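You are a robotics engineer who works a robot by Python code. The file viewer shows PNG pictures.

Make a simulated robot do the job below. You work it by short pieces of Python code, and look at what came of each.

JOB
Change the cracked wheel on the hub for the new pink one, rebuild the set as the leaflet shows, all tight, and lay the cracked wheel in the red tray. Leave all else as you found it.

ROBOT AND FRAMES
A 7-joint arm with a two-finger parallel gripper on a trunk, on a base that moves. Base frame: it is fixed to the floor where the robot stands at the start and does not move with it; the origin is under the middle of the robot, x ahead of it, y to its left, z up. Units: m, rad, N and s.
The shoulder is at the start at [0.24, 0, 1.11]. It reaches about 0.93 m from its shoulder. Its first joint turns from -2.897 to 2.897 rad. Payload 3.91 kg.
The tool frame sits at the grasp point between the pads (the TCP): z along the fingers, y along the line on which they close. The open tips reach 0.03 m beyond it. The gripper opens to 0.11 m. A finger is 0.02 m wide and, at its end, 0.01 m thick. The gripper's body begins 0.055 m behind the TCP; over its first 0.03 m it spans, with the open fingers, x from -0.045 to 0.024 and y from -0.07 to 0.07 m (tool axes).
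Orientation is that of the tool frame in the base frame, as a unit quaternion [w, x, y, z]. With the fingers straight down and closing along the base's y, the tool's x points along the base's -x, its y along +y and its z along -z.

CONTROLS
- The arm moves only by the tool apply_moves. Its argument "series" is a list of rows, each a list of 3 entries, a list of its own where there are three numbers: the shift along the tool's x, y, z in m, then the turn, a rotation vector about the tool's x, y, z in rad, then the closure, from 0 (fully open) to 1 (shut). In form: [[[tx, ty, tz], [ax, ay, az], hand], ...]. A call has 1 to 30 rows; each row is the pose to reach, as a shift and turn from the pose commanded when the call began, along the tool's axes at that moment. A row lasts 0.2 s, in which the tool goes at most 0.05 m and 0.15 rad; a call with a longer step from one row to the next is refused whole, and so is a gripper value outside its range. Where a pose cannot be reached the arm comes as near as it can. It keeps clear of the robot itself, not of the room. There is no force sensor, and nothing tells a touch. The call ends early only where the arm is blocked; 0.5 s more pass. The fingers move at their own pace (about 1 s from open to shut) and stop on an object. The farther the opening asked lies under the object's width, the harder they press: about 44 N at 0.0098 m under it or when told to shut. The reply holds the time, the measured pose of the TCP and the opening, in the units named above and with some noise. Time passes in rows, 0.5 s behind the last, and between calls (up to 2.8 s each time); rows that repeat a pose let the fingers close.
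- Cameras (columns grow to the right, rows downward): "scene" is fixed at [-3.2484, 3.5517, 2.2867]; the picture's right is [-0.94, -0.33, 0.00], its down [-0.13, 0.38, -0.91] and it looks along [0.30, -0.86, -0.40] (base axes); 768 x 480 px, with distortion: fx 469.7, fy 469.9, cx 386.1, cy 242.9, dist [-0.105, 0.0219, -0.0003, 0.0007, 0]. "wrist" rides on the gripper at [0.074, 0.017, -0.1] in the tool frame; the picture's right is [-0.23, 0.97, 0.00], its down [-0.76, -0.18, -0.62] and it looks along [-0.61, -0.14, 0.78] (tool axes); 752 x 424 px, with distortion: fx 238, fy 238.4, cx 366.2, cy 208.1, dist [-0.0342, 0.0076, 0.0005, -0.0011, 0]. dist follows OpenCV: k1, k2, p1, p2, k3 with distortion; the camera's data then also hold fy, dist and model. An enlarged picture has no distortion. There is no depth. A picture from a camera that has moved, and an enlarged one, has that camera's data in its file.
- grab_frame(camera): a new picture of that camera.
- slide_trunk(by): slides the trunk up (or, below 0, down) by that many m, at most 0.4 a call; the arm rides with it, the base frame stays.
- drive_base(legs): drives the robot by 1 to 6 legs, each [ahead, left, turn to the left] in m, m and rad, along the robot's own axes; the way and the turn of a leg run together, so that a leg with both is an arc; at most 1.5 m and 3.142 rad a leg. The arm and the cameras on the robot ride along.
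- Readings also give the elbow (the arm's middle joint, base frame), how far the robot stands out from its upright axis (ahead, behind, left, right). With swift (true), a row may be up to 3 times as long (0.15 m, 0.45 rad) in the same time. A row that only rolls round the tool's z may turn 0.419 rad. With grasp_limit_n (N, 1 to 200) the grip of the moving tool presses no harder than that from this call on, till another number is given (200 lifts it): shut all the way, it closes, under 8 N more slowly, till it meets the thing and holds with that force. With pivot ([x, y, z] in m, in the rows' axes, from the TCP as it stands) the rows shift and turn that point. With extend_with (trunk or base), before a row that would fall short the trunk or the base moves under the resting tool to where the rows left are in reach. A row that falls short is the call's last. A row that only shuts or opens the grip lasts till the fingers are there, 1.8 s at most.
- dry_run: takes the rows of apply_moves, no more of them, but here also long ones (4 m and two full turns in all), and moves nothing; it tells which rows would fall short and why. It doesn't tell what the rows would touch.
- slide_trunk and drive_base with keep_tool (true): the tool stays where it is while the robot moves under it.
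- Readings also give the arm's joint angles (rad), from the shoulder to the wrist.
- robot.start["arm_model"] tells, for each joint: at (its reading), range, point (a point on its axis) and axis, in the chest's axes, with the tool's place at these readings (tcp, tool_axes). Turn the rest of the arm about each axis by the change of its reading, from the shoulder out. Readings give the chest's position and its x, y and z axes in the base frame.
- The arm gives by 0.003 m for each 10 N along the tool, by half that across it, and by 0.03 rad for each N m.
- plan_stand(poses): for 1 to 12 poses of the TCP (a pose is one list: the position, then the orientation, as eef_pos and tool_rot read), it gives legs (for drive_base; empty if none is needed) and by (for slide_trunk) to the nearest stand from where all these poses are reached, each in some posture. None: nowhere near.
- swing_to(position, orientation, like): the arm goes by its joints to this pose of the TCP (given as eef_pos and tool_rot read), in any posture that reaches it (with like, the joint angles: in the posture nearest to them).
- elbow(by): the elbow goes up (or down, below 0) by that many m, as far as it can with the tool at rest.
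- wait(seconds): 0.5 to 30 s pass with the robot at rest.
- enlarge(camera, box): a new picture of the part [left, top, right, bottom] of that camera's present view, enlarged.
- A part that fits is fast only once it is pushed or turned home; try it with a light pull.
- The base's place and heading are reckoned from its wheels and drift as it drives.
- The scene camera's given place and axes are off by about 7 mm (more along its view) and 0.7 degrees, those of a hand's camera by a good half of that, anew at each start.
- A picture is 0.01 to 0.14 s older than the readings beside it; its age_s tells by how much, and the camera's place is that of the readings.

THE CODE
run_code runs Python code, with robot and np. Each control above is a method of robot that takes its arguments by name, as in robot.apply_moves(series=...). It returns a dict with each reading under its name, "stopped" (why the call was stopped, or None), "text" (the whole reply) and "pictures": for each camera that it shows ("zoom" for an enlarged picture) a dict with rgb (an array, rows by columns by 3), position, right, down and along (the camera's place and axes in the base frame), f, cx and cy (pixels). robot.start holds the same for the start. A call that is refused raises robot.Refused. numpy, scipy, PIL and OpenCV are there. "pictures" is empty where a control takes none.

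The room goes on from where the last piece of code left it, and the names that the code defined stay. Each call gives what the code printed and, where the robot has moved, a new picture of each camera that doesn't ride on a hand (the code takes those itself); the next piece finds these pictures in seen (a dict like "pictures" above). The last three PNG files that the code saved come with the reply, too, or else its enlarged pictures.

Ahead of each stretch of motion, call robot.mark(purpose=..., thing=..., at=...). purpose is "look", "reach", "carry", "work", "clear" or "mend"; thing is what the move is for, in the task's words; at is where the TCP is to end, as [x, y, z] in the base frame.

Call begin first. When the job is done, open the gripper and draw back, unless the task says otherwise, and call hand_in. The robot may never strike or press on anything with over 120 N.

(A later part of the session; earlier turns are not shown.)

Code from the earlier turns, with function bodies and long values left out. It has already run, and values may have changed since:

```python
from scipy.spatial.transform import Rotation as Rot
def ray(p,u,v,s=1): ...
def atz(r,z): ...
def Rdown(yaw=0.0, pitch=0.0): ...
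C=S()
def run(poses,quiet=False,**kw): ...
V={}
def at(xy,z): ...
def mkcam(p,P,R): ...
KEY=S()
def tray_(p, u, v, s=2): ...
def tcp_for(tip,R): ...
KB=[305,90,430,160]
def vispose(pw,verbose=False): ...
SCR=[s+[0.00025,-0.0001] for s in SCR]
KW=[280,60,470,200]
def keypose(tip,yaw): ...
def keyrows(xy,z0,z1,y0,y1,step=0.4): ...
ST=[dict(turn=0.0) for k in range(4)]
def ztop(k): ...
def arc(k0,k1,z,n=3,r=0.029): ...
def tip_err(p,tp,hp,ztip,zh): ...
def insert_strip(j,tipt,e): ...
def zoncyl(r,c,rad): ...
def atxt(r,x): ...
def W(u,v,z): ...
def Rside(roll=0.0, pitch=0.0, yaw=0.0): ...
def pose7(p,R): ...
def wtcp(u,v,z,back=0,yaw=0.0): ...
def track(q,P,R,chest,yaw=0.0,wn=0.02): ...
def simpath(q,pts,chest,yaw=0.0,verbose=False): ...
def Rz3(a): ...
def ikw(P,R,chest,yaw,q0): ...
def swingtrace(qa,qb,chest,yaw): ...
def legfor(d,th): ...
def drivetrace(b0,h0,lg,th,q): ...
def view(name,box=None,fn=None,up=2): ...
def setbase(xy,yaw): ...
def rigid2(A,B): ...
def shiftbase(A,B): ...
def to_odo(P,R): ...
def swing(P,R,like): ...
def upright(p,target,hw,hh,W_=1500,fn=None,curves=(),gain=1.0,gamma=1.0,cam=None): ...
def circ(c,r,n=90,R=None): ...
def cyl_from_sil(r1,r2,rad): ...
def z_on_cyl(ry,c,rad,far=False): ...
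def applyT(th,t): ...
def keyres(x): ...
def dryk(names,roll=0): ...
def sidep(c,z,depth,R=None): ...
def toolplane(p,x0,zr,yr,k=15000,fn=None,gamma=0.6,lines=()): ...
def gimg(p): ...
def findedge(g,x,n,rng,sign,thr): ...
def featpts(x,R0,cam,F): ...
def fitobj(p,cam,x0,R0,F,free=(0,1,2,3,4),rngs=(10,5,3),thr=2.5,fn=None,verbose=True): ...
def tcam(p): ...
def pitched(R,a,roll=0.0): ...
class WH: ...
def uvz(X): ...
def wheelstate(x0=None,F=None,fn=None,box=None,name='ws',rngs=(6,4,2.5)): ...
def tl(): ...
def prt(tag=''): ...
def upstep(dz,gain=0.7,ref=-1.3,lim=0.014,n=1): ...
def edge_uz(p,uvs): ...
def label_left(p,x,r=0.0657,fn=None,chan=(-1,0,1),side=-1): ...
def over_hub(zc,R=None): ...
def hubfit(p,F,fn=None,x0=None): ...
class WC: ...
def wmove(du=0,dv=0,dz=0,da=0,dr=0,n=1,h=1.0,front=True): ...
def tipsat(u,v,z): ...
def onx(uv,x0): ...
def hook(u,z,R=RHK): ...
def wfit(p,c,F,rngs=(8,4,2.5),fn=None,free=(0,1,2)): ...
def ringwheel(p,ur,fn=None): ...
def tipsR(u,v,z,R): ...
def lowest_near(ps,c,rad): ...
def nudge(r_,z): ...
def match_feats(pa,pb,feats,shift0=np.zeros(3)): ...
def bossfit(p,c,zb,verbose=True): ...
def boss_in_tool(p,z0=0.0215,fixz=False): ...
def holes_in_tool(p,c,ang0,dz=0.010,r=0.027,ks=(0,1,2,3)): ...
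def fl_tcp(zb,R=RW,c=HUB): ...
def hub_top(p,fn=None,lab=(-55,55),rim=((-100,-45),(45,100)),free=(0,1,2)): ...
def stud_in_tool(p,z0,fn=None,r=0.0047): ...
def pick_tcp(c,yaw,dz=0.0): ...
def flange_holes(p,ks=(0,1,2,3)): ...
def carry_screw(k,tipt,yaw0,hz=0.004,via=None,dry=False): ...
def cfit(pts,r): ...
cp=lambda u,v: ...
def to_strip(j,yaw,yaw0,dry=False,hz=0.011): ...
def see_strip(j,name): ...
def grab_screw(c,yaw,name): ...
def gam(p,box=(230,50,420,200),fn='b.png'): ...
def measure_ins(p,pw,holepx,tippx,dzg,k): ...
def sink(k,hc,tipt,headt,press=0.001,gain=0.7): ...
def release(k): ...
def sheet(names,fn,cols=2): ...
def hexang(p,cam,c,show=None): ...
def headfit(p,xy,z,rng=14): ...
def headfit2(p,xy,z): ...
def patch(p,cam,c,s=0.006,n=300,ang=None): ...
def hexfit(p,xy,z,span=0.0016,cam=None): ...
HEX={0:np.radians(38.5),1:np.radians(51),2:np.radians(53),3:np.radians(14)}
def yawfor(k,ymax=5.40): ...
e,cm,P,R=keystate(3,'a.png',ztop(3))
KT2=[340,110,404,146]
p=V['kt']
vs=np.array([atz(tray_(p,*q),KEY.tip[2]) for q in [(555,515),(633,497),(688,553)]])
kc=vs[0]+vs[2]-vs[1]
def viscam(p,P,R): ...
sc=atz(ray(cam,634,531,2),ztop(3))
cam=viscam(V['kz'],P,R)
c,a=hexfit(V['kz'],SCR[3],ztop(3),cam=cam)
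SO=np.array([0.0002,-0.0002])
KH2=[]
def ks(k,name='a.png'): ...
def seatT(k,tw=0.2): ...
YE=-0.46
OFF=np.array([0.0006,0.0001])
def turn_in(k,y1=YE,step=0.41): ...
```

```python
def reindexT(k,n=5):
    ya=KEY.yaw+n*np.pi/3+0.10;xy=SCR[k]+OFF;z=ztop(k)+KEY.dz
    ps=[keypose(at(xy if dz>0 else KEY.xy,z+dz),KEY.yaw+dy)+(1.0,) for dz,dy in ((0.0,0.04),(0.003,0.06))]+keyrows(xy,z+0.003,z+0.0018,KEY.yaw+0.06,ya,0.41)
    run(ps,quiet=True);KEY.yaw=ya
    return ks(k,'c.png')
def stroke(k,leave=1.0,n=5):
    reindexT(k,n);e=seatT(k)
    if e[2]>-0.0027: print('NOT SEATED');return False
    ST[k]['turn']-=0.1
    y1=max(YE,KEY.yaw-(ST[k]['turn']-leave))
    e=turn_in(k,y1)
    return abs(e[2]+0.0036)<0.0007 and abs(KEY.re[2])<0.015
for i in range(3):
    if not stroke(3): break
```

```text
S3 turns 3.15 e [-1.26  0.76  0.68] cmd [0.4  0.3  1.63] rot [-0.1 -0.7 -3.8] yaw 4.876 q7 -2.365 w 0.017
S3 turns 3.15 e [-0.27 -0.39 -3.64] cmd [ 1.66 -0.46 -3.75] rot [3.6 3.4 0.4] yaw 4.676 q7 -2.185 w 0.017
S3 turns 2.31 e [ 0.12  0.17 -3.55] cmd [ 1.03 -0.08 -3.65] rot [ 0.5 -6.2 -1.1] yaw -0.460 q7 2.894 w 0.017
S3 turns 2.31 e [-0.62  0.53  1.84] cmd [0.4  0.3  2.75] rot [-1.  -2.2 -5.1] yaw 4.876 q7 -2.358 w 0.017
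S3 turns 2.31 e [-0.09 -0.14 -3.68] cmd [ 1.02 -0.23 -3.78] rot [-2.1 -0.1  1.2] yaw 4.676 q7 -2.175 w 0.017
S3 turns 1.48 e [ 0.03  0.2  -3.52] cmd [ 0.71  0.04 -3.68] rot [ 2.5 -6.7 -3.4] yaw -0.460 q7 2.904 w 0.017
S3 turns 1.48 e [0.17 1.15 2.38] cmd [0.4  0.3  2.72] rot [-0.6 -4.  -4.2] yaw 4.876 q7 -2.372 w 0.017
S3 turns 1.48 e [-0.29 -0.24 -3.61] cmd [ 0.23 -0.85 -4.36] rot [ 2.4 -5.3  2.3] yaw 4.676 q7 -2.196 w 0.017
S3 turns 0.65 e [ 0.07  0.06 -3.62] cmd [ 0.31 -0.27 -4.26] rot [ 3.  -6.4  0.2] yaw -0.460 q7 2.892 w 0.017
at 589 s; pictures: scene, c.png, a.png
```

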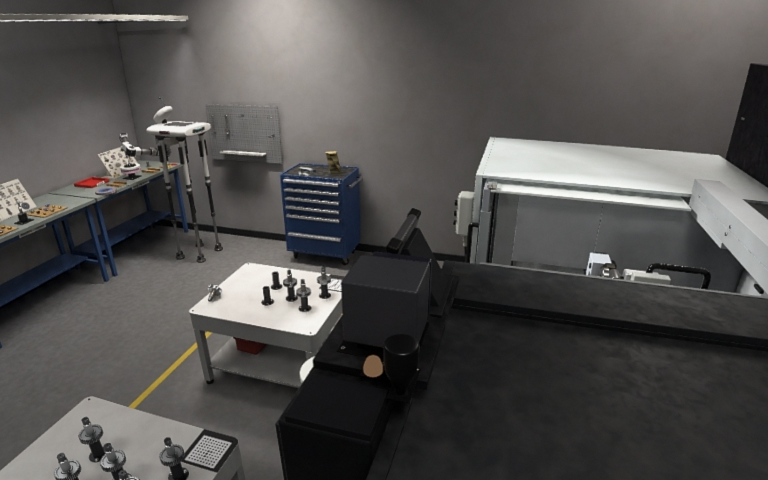

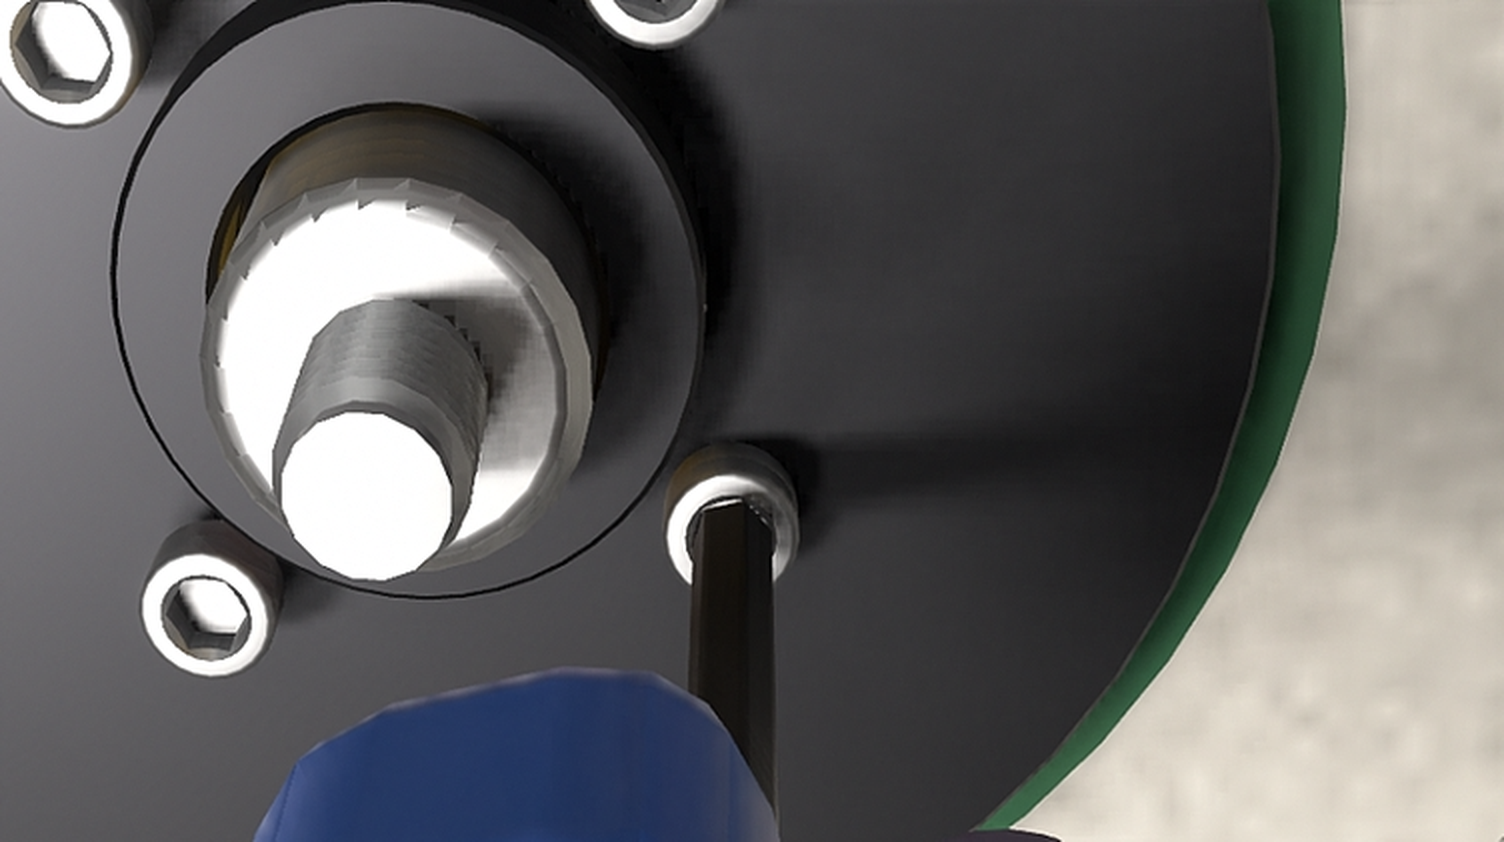

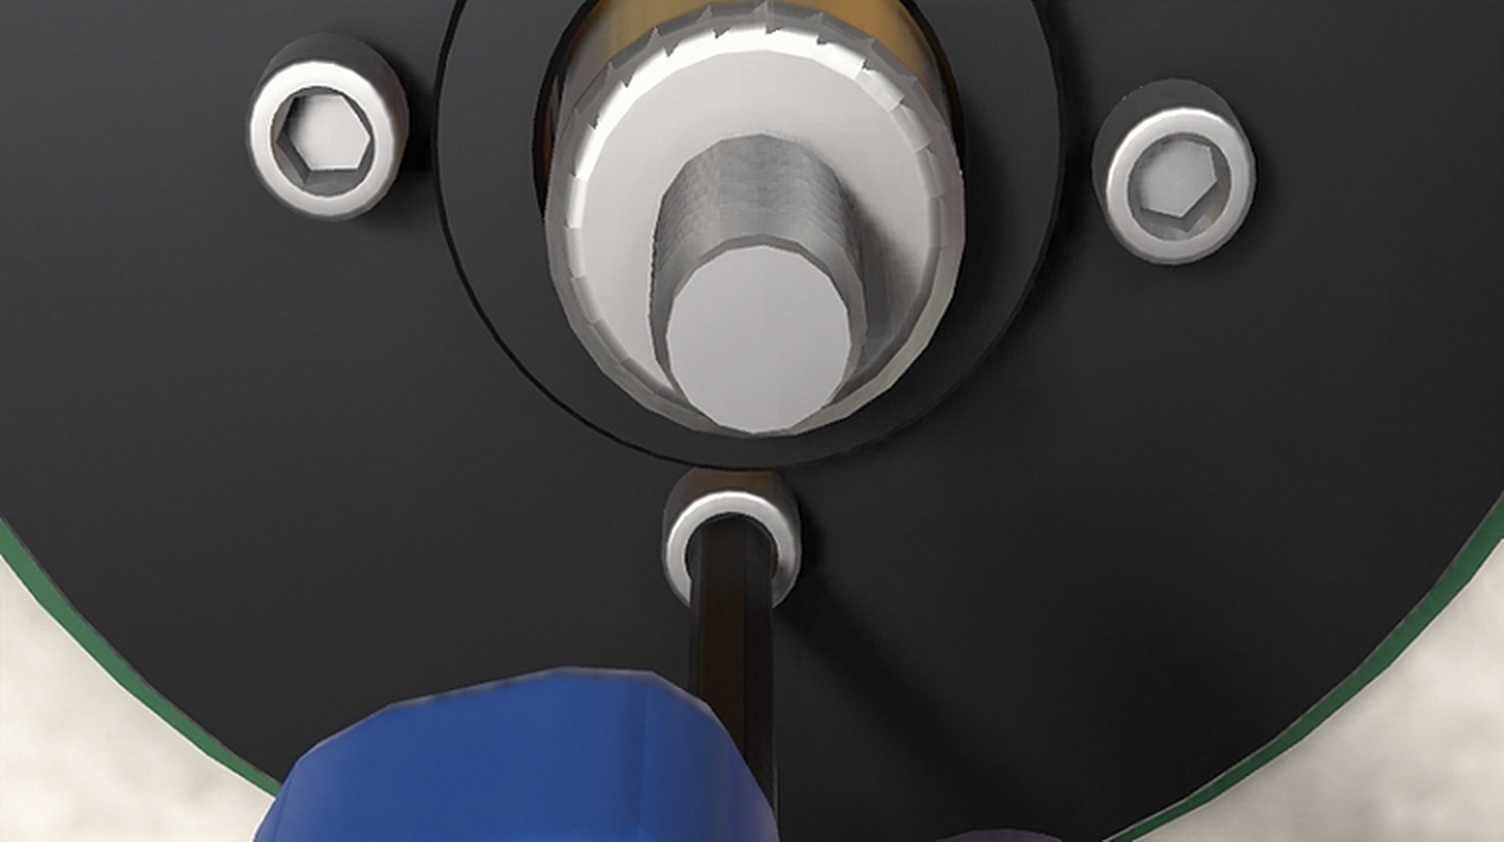

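```python
def gotoT(k0,k1,ymax=5.40):
    HEX[k0]=KEY.yaw+0.06+np.pi/6
    yaw=yawfor(k1,ymax)+0.04
    tip=C.p+C.R@KEY.tip;y0=KEY.yaw;zt=ztop(k1)+0.0008
    robot.mark(purpose="work",thing="flange screw, with the hex key",at=tcp_for(at(SCR[k1],ztop(k1)-0.0036),Rdown(yaw)).tolist())
    n=3 if (k1-k0)%4!=2 else 6
    pts=np.array([at(tip,1.038)]+arc(k0,k1,1.040,n)+[at(SCR[k1]+OFF,1.039)])
    ps=[keypose(at(tip,tip[2]+0.005),y0+0.04)+(1.0,),keypose(pts[0],y0+0.06)+(1.0,)];y0+=0.06
    m=max(n+1,int(np.ceil(abs(yaw-y0)/0.42)))
    for i in range(1,m+1):
        t=i/m*(len(pts)-1);pt=np.array([np.interp(t,np.arange(len(pts)),pts[:,j]) for j in range(3)])
        ps.append(keypose(pt,y0+(yaw-y0)*i/m)+(1.0,))
    for z in (0.5*(1.039+zt+0.002),zt+0.003,zt+0.002): ps.append(keypose(at(SCR[k1]+OFF,z),yaw)+(1.0,))
    run(ps,quiet=True,swift=True);KEY.yaw=yaw
    return ks(k1,'c.png')
e=gotoT(3,1)
view('kt',KT2,'b.png')
c,a=hexfit(V['kz'],SCR[1],ztop(1),cam=viscam(V['kz'],KEY.P,KEY.R));print((c[:2]-SCR[1])*1000,np.degrees(a[:2]))
```

```text
S1 turns 4.00 e [-0.98  0.29  2.26] cmd [0.4 0.3 2.8] rot [-0.5  1.9 -1.3] yaw 4.595 q7 -1.993 w 0.017
[ 0.1  -0.15] [45.     56.0547]
at 593 s; pictures: scene, c.png, b.png
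```

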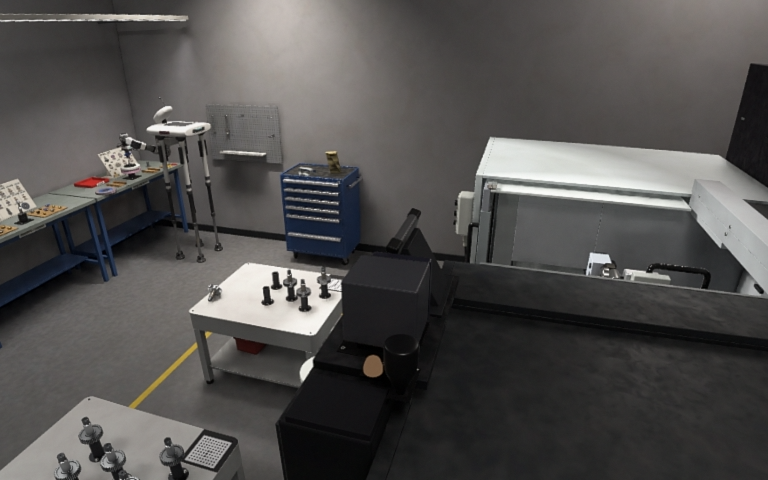

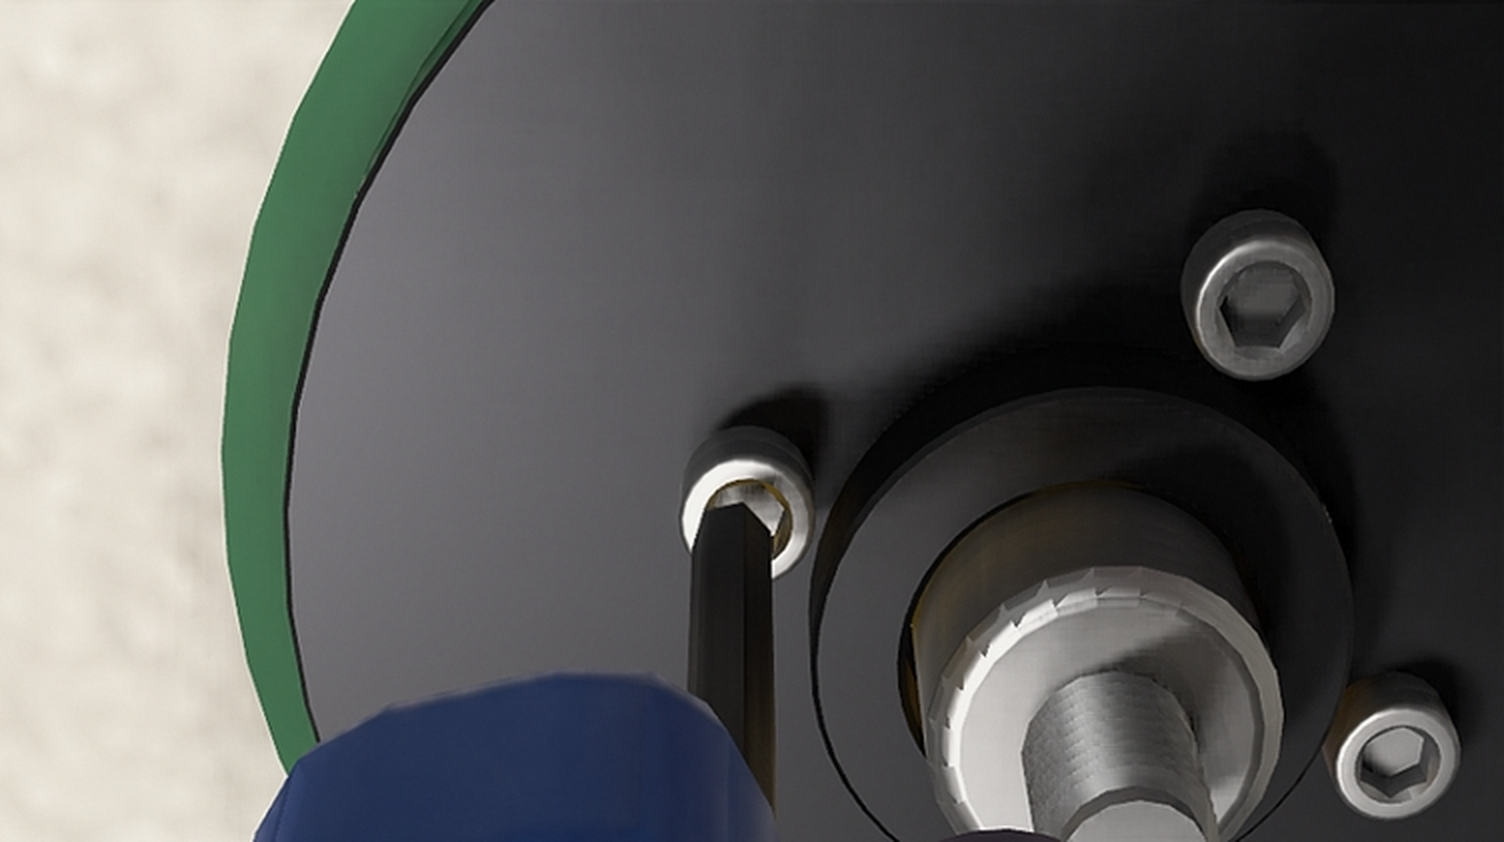

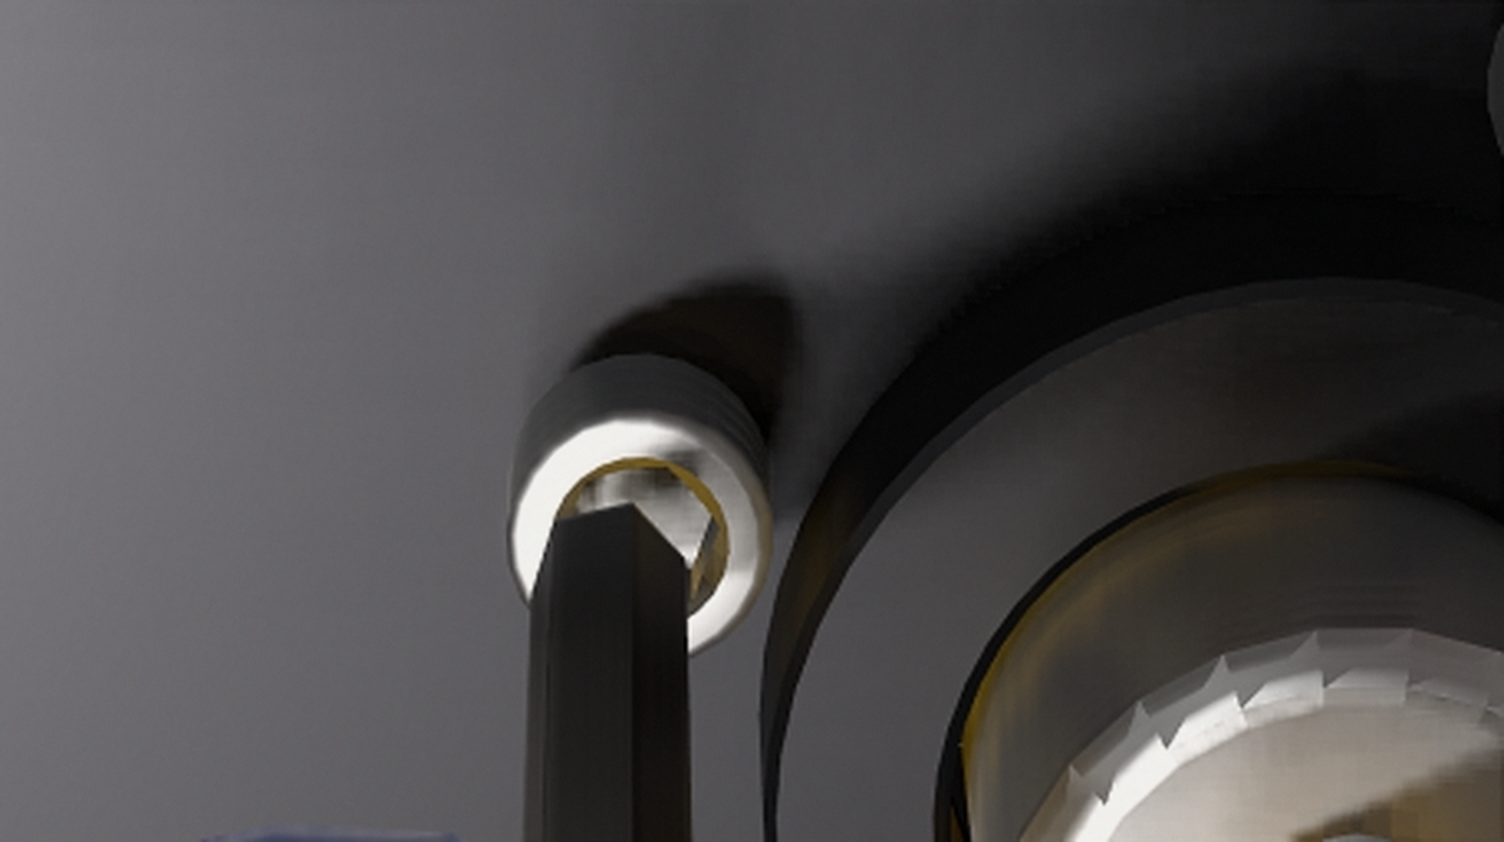

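```python
KEY.tip=np.array([-0.0002,0,0.0997]);ks(1)
def rundown(k):
    e=seatT(k)
    if e[2]>-0.0027: print('NOT SEATED');return False
    ST[k]['turn']-=0.1
    e=turn_in(k)
    if abs(e[2]+0.0036)>0.0006: print('check depth');return False
    for i in range(3):
        if not stroke(k): return False
    return True
print(rundown(1))
```

```text
S1 turns 4.00 e [-1.    0.1   2.26] cmd [0.38 0.1  2.8 ] rot [-0.5  1.9 -1.3] yaw 4.595 q7 -1.993 w 0.017
S1 turns 4.00 e [ 0.13  0.04 -3.6 ] cmd [ 1.38  0.01 -4.16] rot [ 0.2 -5.2  3.1] yaw 4.395 q7 -1.813 w 0.017
S1 turns 3.21 e [ 0.46  0.41 -3.32] cmd [ 0.89  0.15 -4.06] rot [-3.2 -6.  -9.2] yaw -0.460 q7 2.985 w 0.017
S1 turns 3.21 e [-1.04  0.34  1.61] cmd [0.4  0.3  2.34] rot [ 0.7 -2.6 -0.5] yaw 4.876 q7 -2.274 w 0.017
S1 turns 3.21 e [ 0.17 -0.06 -3.46] cmd [ 1.44 -0.04 -3.97] rot [ 2.7 -0.4  3.5] yaw 4.676 q7 -2.096 w 0.017
S1 turns 2.38 e [ 0.34  0.32 -3.15] cmd [ 0.92  0.13 -3.87] rot [ 1.2 -4.7 -1.5] yaw -0.460 q7 2.985 w 0.017
S1 turns 2.38 e [-0.24  0.28  1.96] cmd [0.4  0.3  2.53] rot [ 1.5 -0.7  1.8] yaw 4.876 q7 -2.293 w 0.017
S1 turns 2.38 e [ 0.08 -0.03 -3.51] cmd [ 0.64  0.02 -4.12] rot [-2.  -3.6  3.7] yaw 4.676 q7 -2.108 w 0.017
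S1 turns 1.54 e [ 0.44  0.59 -3.37] cmd [ 0.52  0.16 -4.02] rot [-0.2 -9.5  0.1] yaw -0.460 q7 2.974 w 0.017
S1 turns 1.54 e [-1.03  0.42  1.81] cmd [0.4  0.3  2.38] rot [ 0.3 -3.1  2.8] yaw 4.876 q7 -2.279 w 0.017
S1 turns 1.54 e [ 0.19  0.12 -3.48] cmd [ 1.43 -0.12 -4.14] rot [ 2.1 -2.7  4. ] yaw 4.676 q7 -2.1 w 0.017
S1 turns 0.71 e [ 0.24  0.39 -3.22] cmd [ 0.92  0.09 -4.04] rot [ 0.9 -8.5 -1.7] yaw -0.460 q7 2.983 w 0.017
True
at 621 s; pictures: scene, c.png, a.png
```

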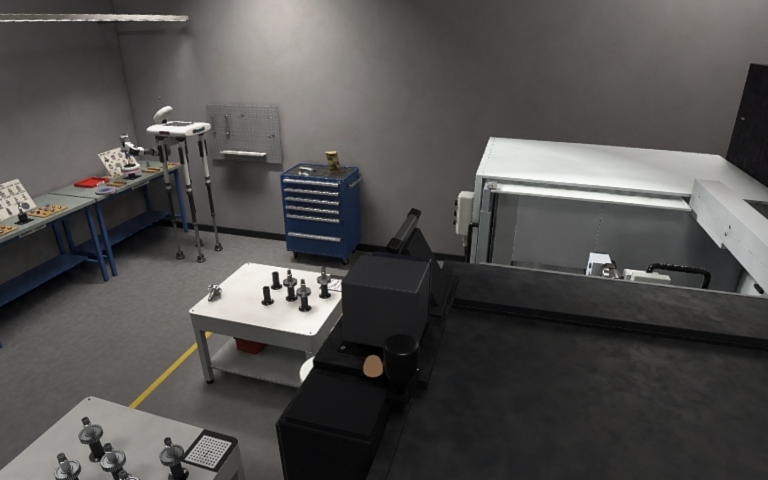

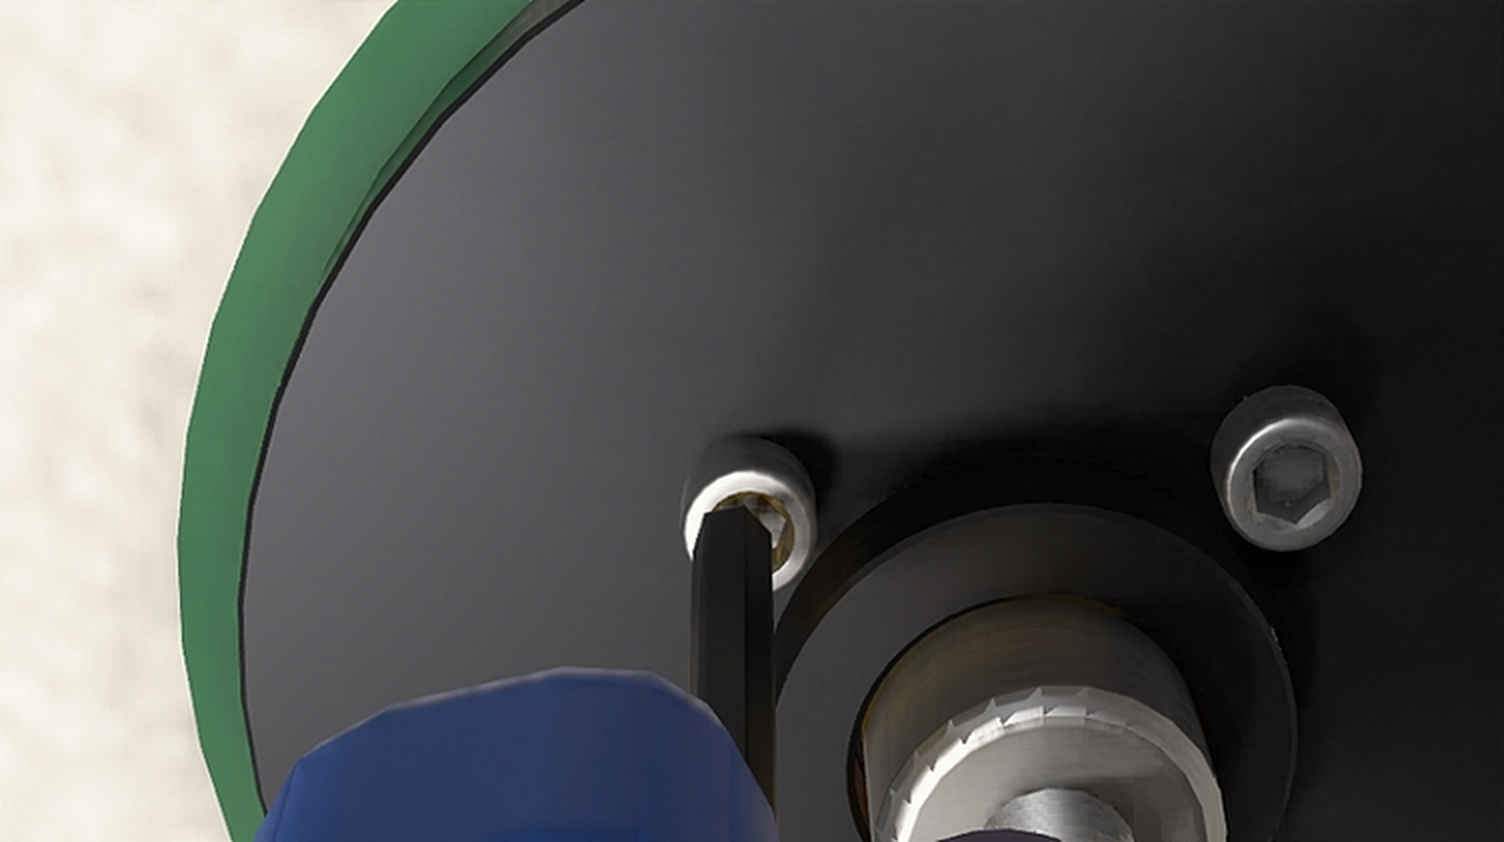

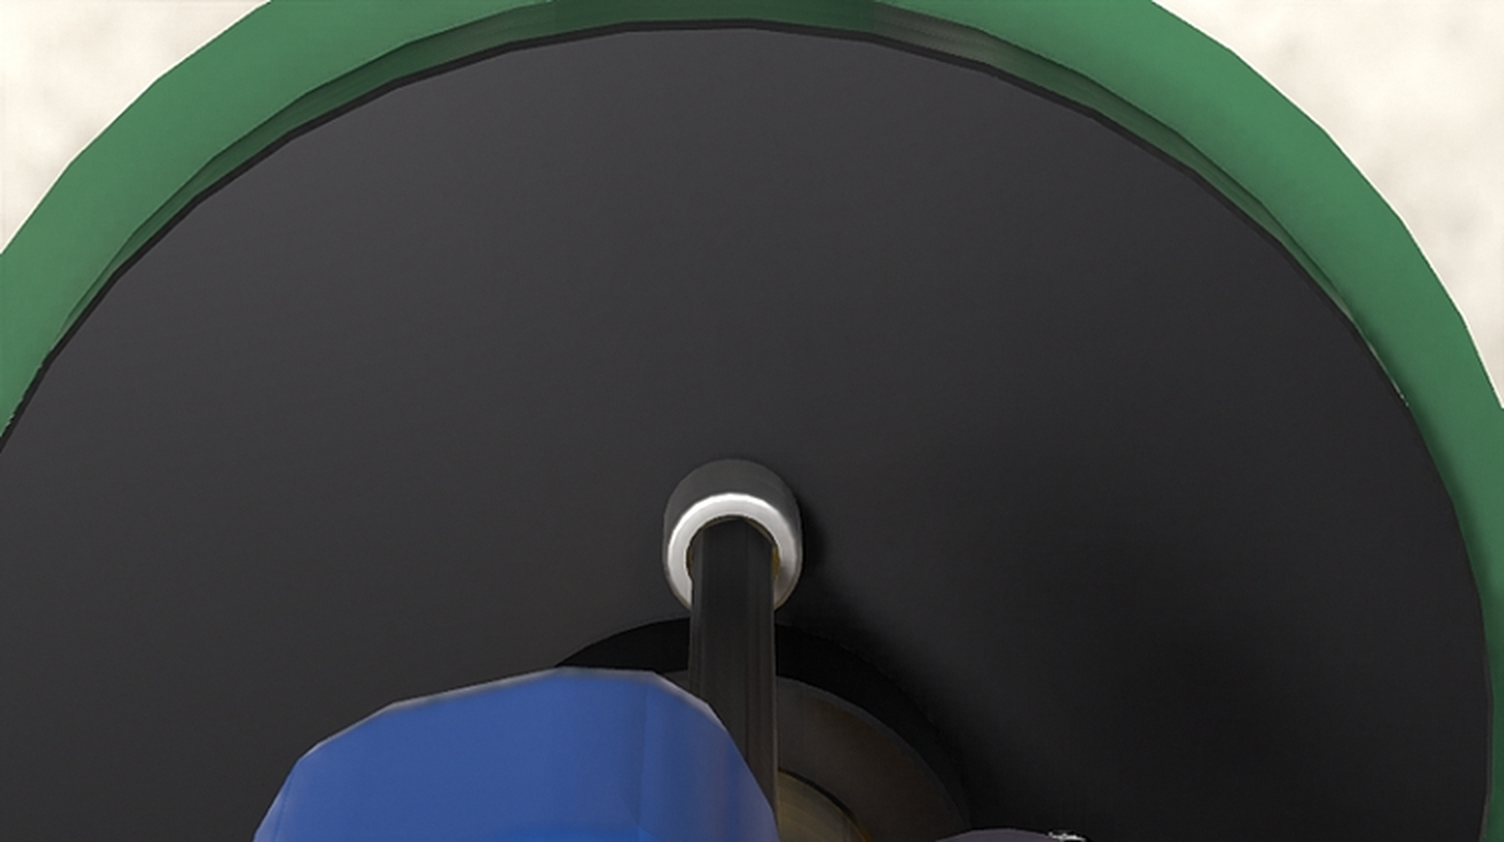

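```python
KEY.tip=np.array([-0.0001,0,0.0997])
e=gotoT(1,0,ymax=5.46)
view('kt',KT2,'b.png')
```

```text
S0 turns 4.00 e [-0.89  1.44  2.14] cmd [0.4 0.3 2.8] rot [-0.5 -1.7 -0.9] yaw 5.424 q7 -2.808 w 0.017
at 626 s; pictures: scene, c.png, b.png
```

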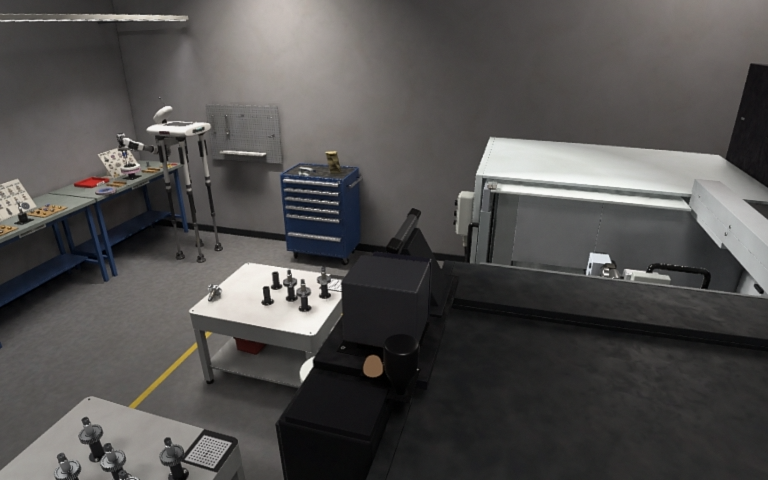

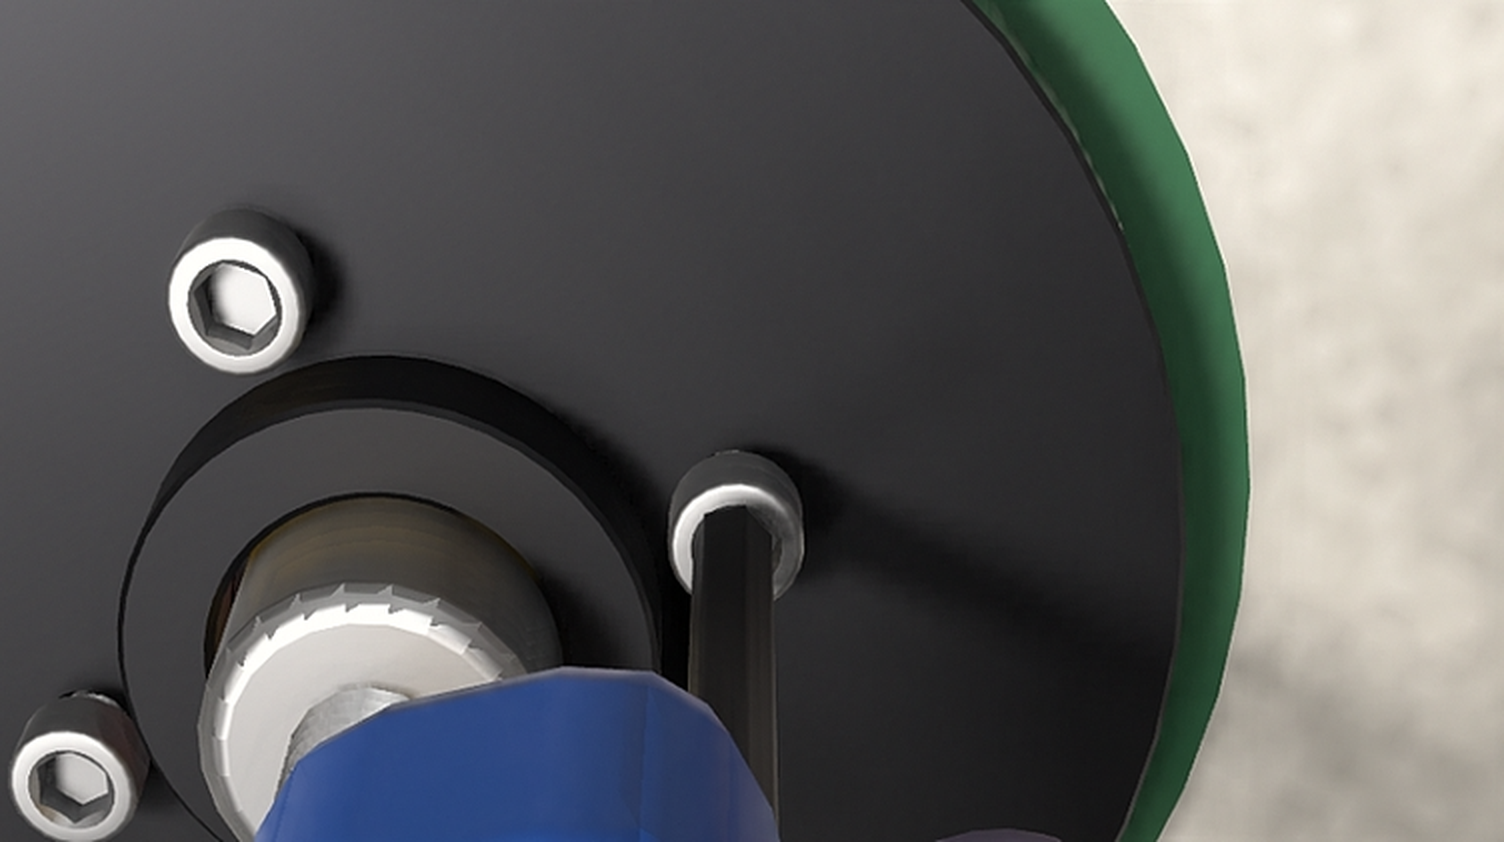

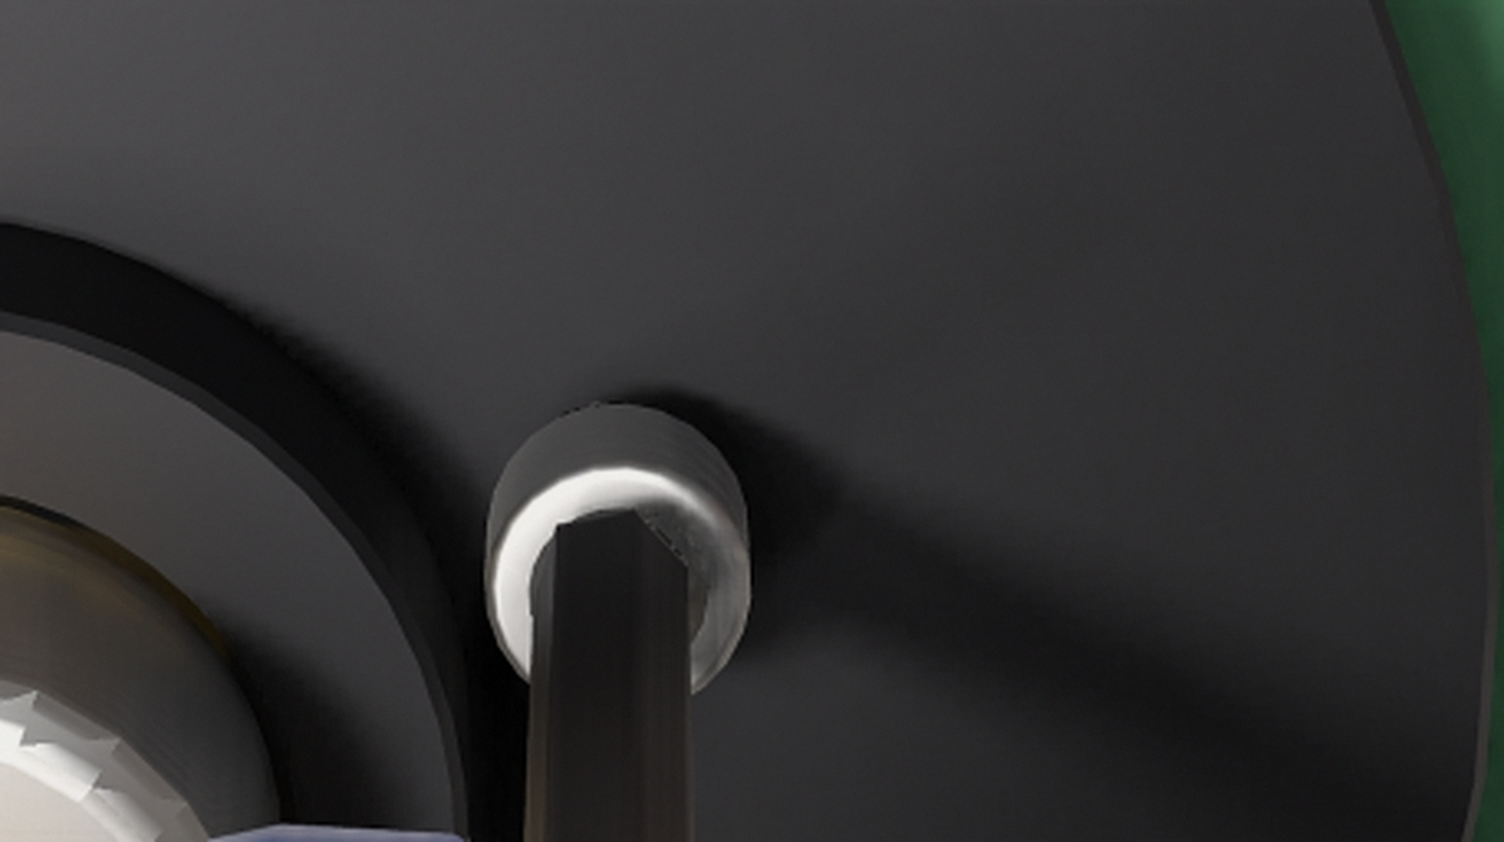

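```python
p=V['kt']
vs=np.array([atz(tray_(p,*q),KEY.tip[2]) for q in [(557,526),(636,510),(689,566)]]);kc=vs[0]+vs[2]-vs[1];print(kc*1000)
sc=atz(ray(viscam(p,KEY.P,KEY.R),619,595,2),ztop(0));print('socket',(sc[:2]-SCR[0])*1000)
KEY.tip=kc.copy();ks(0)
YE=-0.38
def turn_in(k,y1=None,step=0.41):
    y1=YE if y1 is None else y1
    xy=0.5*(KEY.xy+SCR[k]+OFF);z=ztop(k)+KEY.dz;da=KEY.yaw-y1
    run(keyrows(xy,z-0.0046,z-0.0046-da/2/np.pi*0.001,KEY.yaw,y1,step),quiet=True)
    ST[k]['turn']-=da;KEY.yaw=y1;KEY.xy=xy
    return ks(k)
assert np.linalg.norm(sc[:2]-SCR[0]-SO)<0.0005
print(rundown(0))
```

```text
[-0.3725 -0.1011 99.7   ]
socket [ 0.3101 -0.0881]
S0 turns 4.00 e [-0.79  1.17  2.15] cmd [0.5  0.03 2.8 ] rot [-0.5 -1.7 -0.9] yaw 5.424 q7 -2.808 w 0.017
S0 turns 4.00 e [ 0.33 -0.32 -3.58] cmd [ 1.29 -1.14 -4.05] rot [ 4.6 -2.5 -0.4] yaw 5.224 q7 -2.632 w 0.017
S0 turns 3.09 e [ 0.16  0.07 -3.53] cmd [ 0.84 -0.42 -3.95] rot [ 1.6 -9.   1.4] yaw -0.380 q7 2.927 w 0.017
S0 turns 3.09 e [-1.67  0.28  1.08] cmd [0.4  0.3  2.45] rot [ 2.4 -1.5 -3.5] yaw 4.956 q7 -2.328 w 0.017
S0 turns 3.09 e [ 0.19 -0.13 -3.7 ] cmd [ 2.07  0.02 -3.33] rot [-2.9  7.3  2.9] yaw 4.756 q7 -2.152 w 0.017
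S0 turns 2.26 e [ 0.08  0.15 -3.52] cmd [ 1.24  0.16 -3.23] rot [  2.8 -10.9  -0.1] yaw -0.380 q7 2.918 w 0.017
S0 turns 2.26 e [-1.13  0.44  1.84] cmd [0.4  0.3  3.17] rot [-1.1 -3.2 -3.6] yaw 4.956 q7 -2.344 w 0.017
S0 turns 2.26 e [-0.   -0.08 -3.43] cmd [ 1.53 -0.14 -3.37] rot [ 2.4 -1.6  2.9] yaw 4.756 q7 -2.166 w 0.017
S0 turns 1.43 e [ 0.    0.18 -3.54] cmd [ 0.96  0.08 -3.27] rot [ 1.1 -3.8 -1.9] yaw -0.380 q7 2.93 w 0.017
S0 turns 1.43 e [-0.34  0.67  2.31] cmd [0.4  0.3  3.13] rot [-1.  -1.5  2.2] yaw 4.956 q7 -2.33 w 0.017
S0 turns 1.43 e [ 0.03 -0.13 -3.14] cmd [ 0.74 -0.37 -3.88] rot [ 1.6 -9.2  3.7] yaw 4.756 q7 -2.157 w 0.017
S0 turns 0.59 e [ 0.09  0.2  -3.45] cmd [ 0.57 -0.04 -3.78] rot [ -2.8 -10.3  -2.5] yaw -0.380 q7 2.929 w 0.017
True
at 654 s; pictures: scene, c.png, a.png
```

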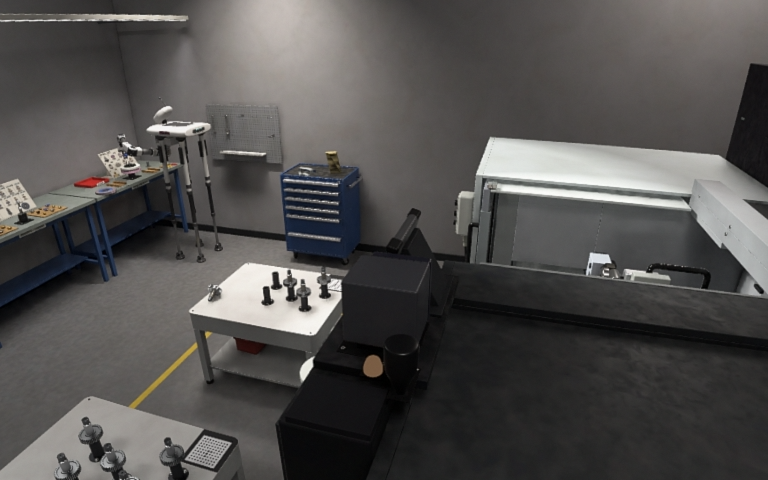

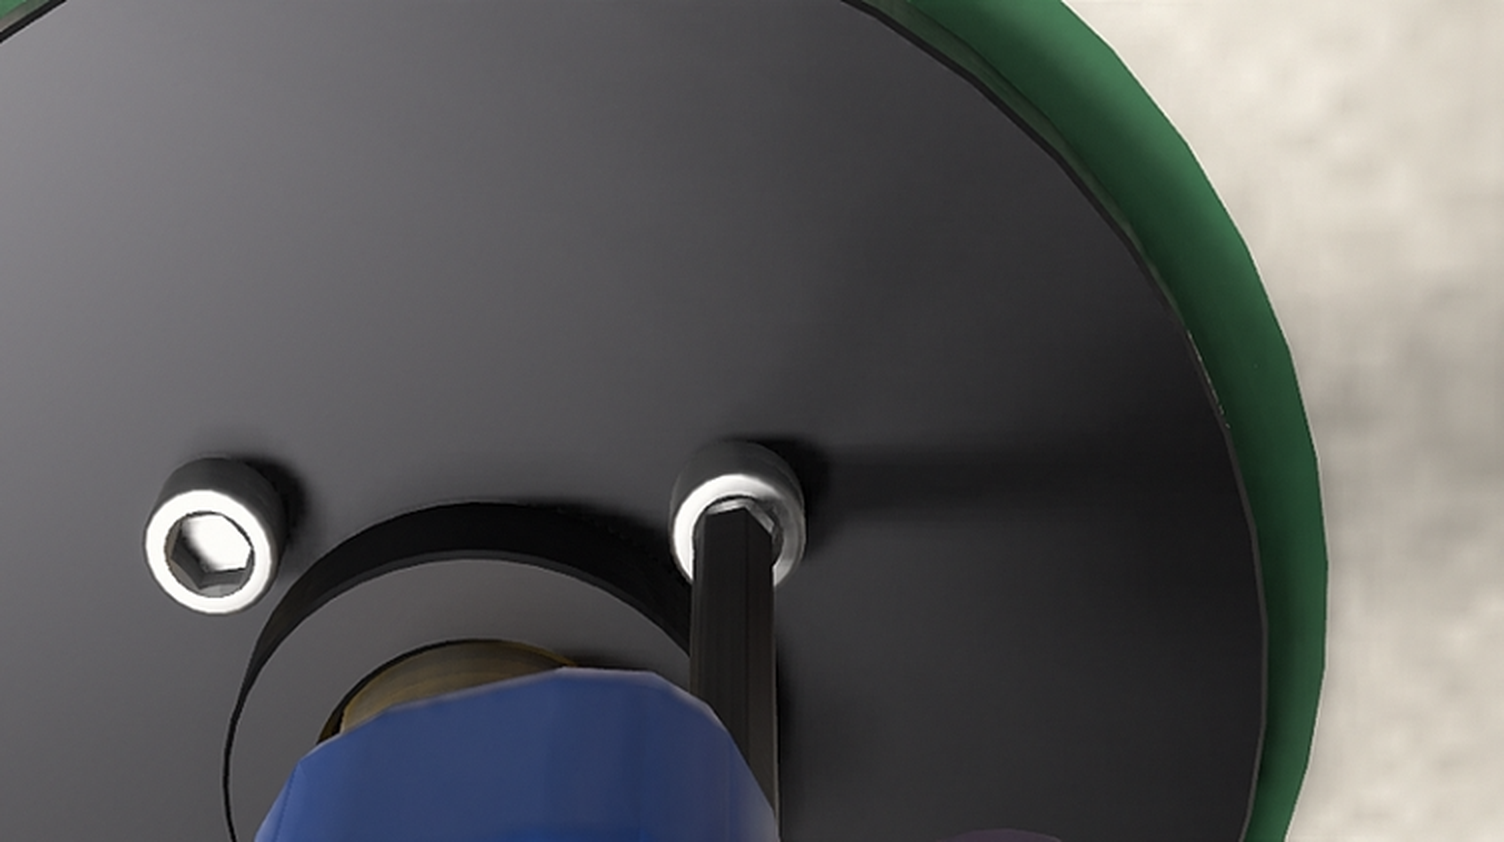

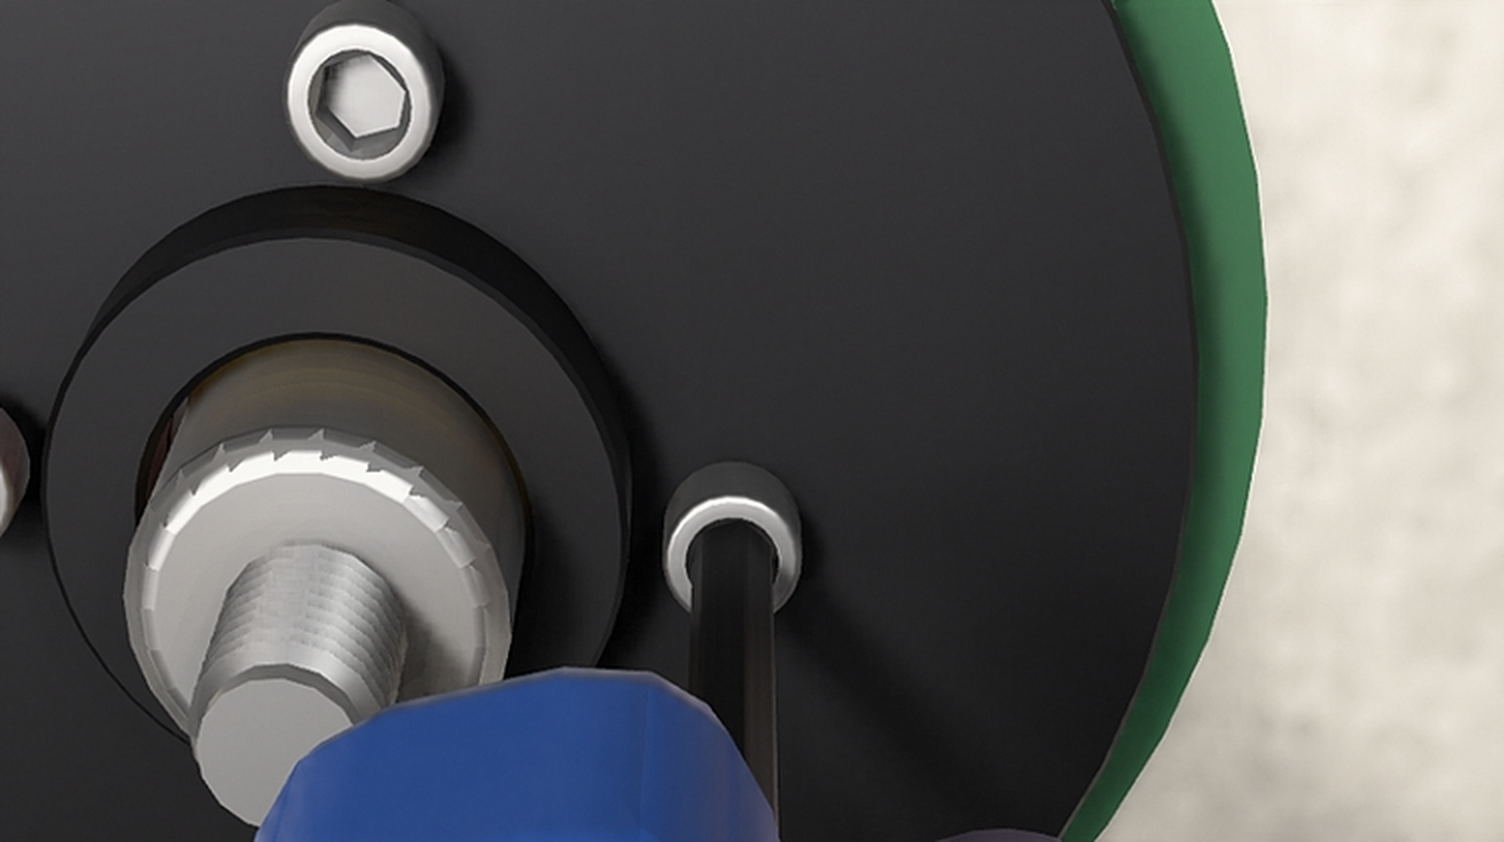

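```python
e=gotoT(0,2,ymax=5.40)
view('kt',KT2,'b.png')
```

```text
S2 turns 4.00 e [-0.58 -0.43  2.2 ] cmd [0.4 0.3 2.8] rot [1.8 1.7 0.7] yaw 4.630 q7 -2.145 w 0.017
at 658 s; pictures: scene, c.png, b.png
```

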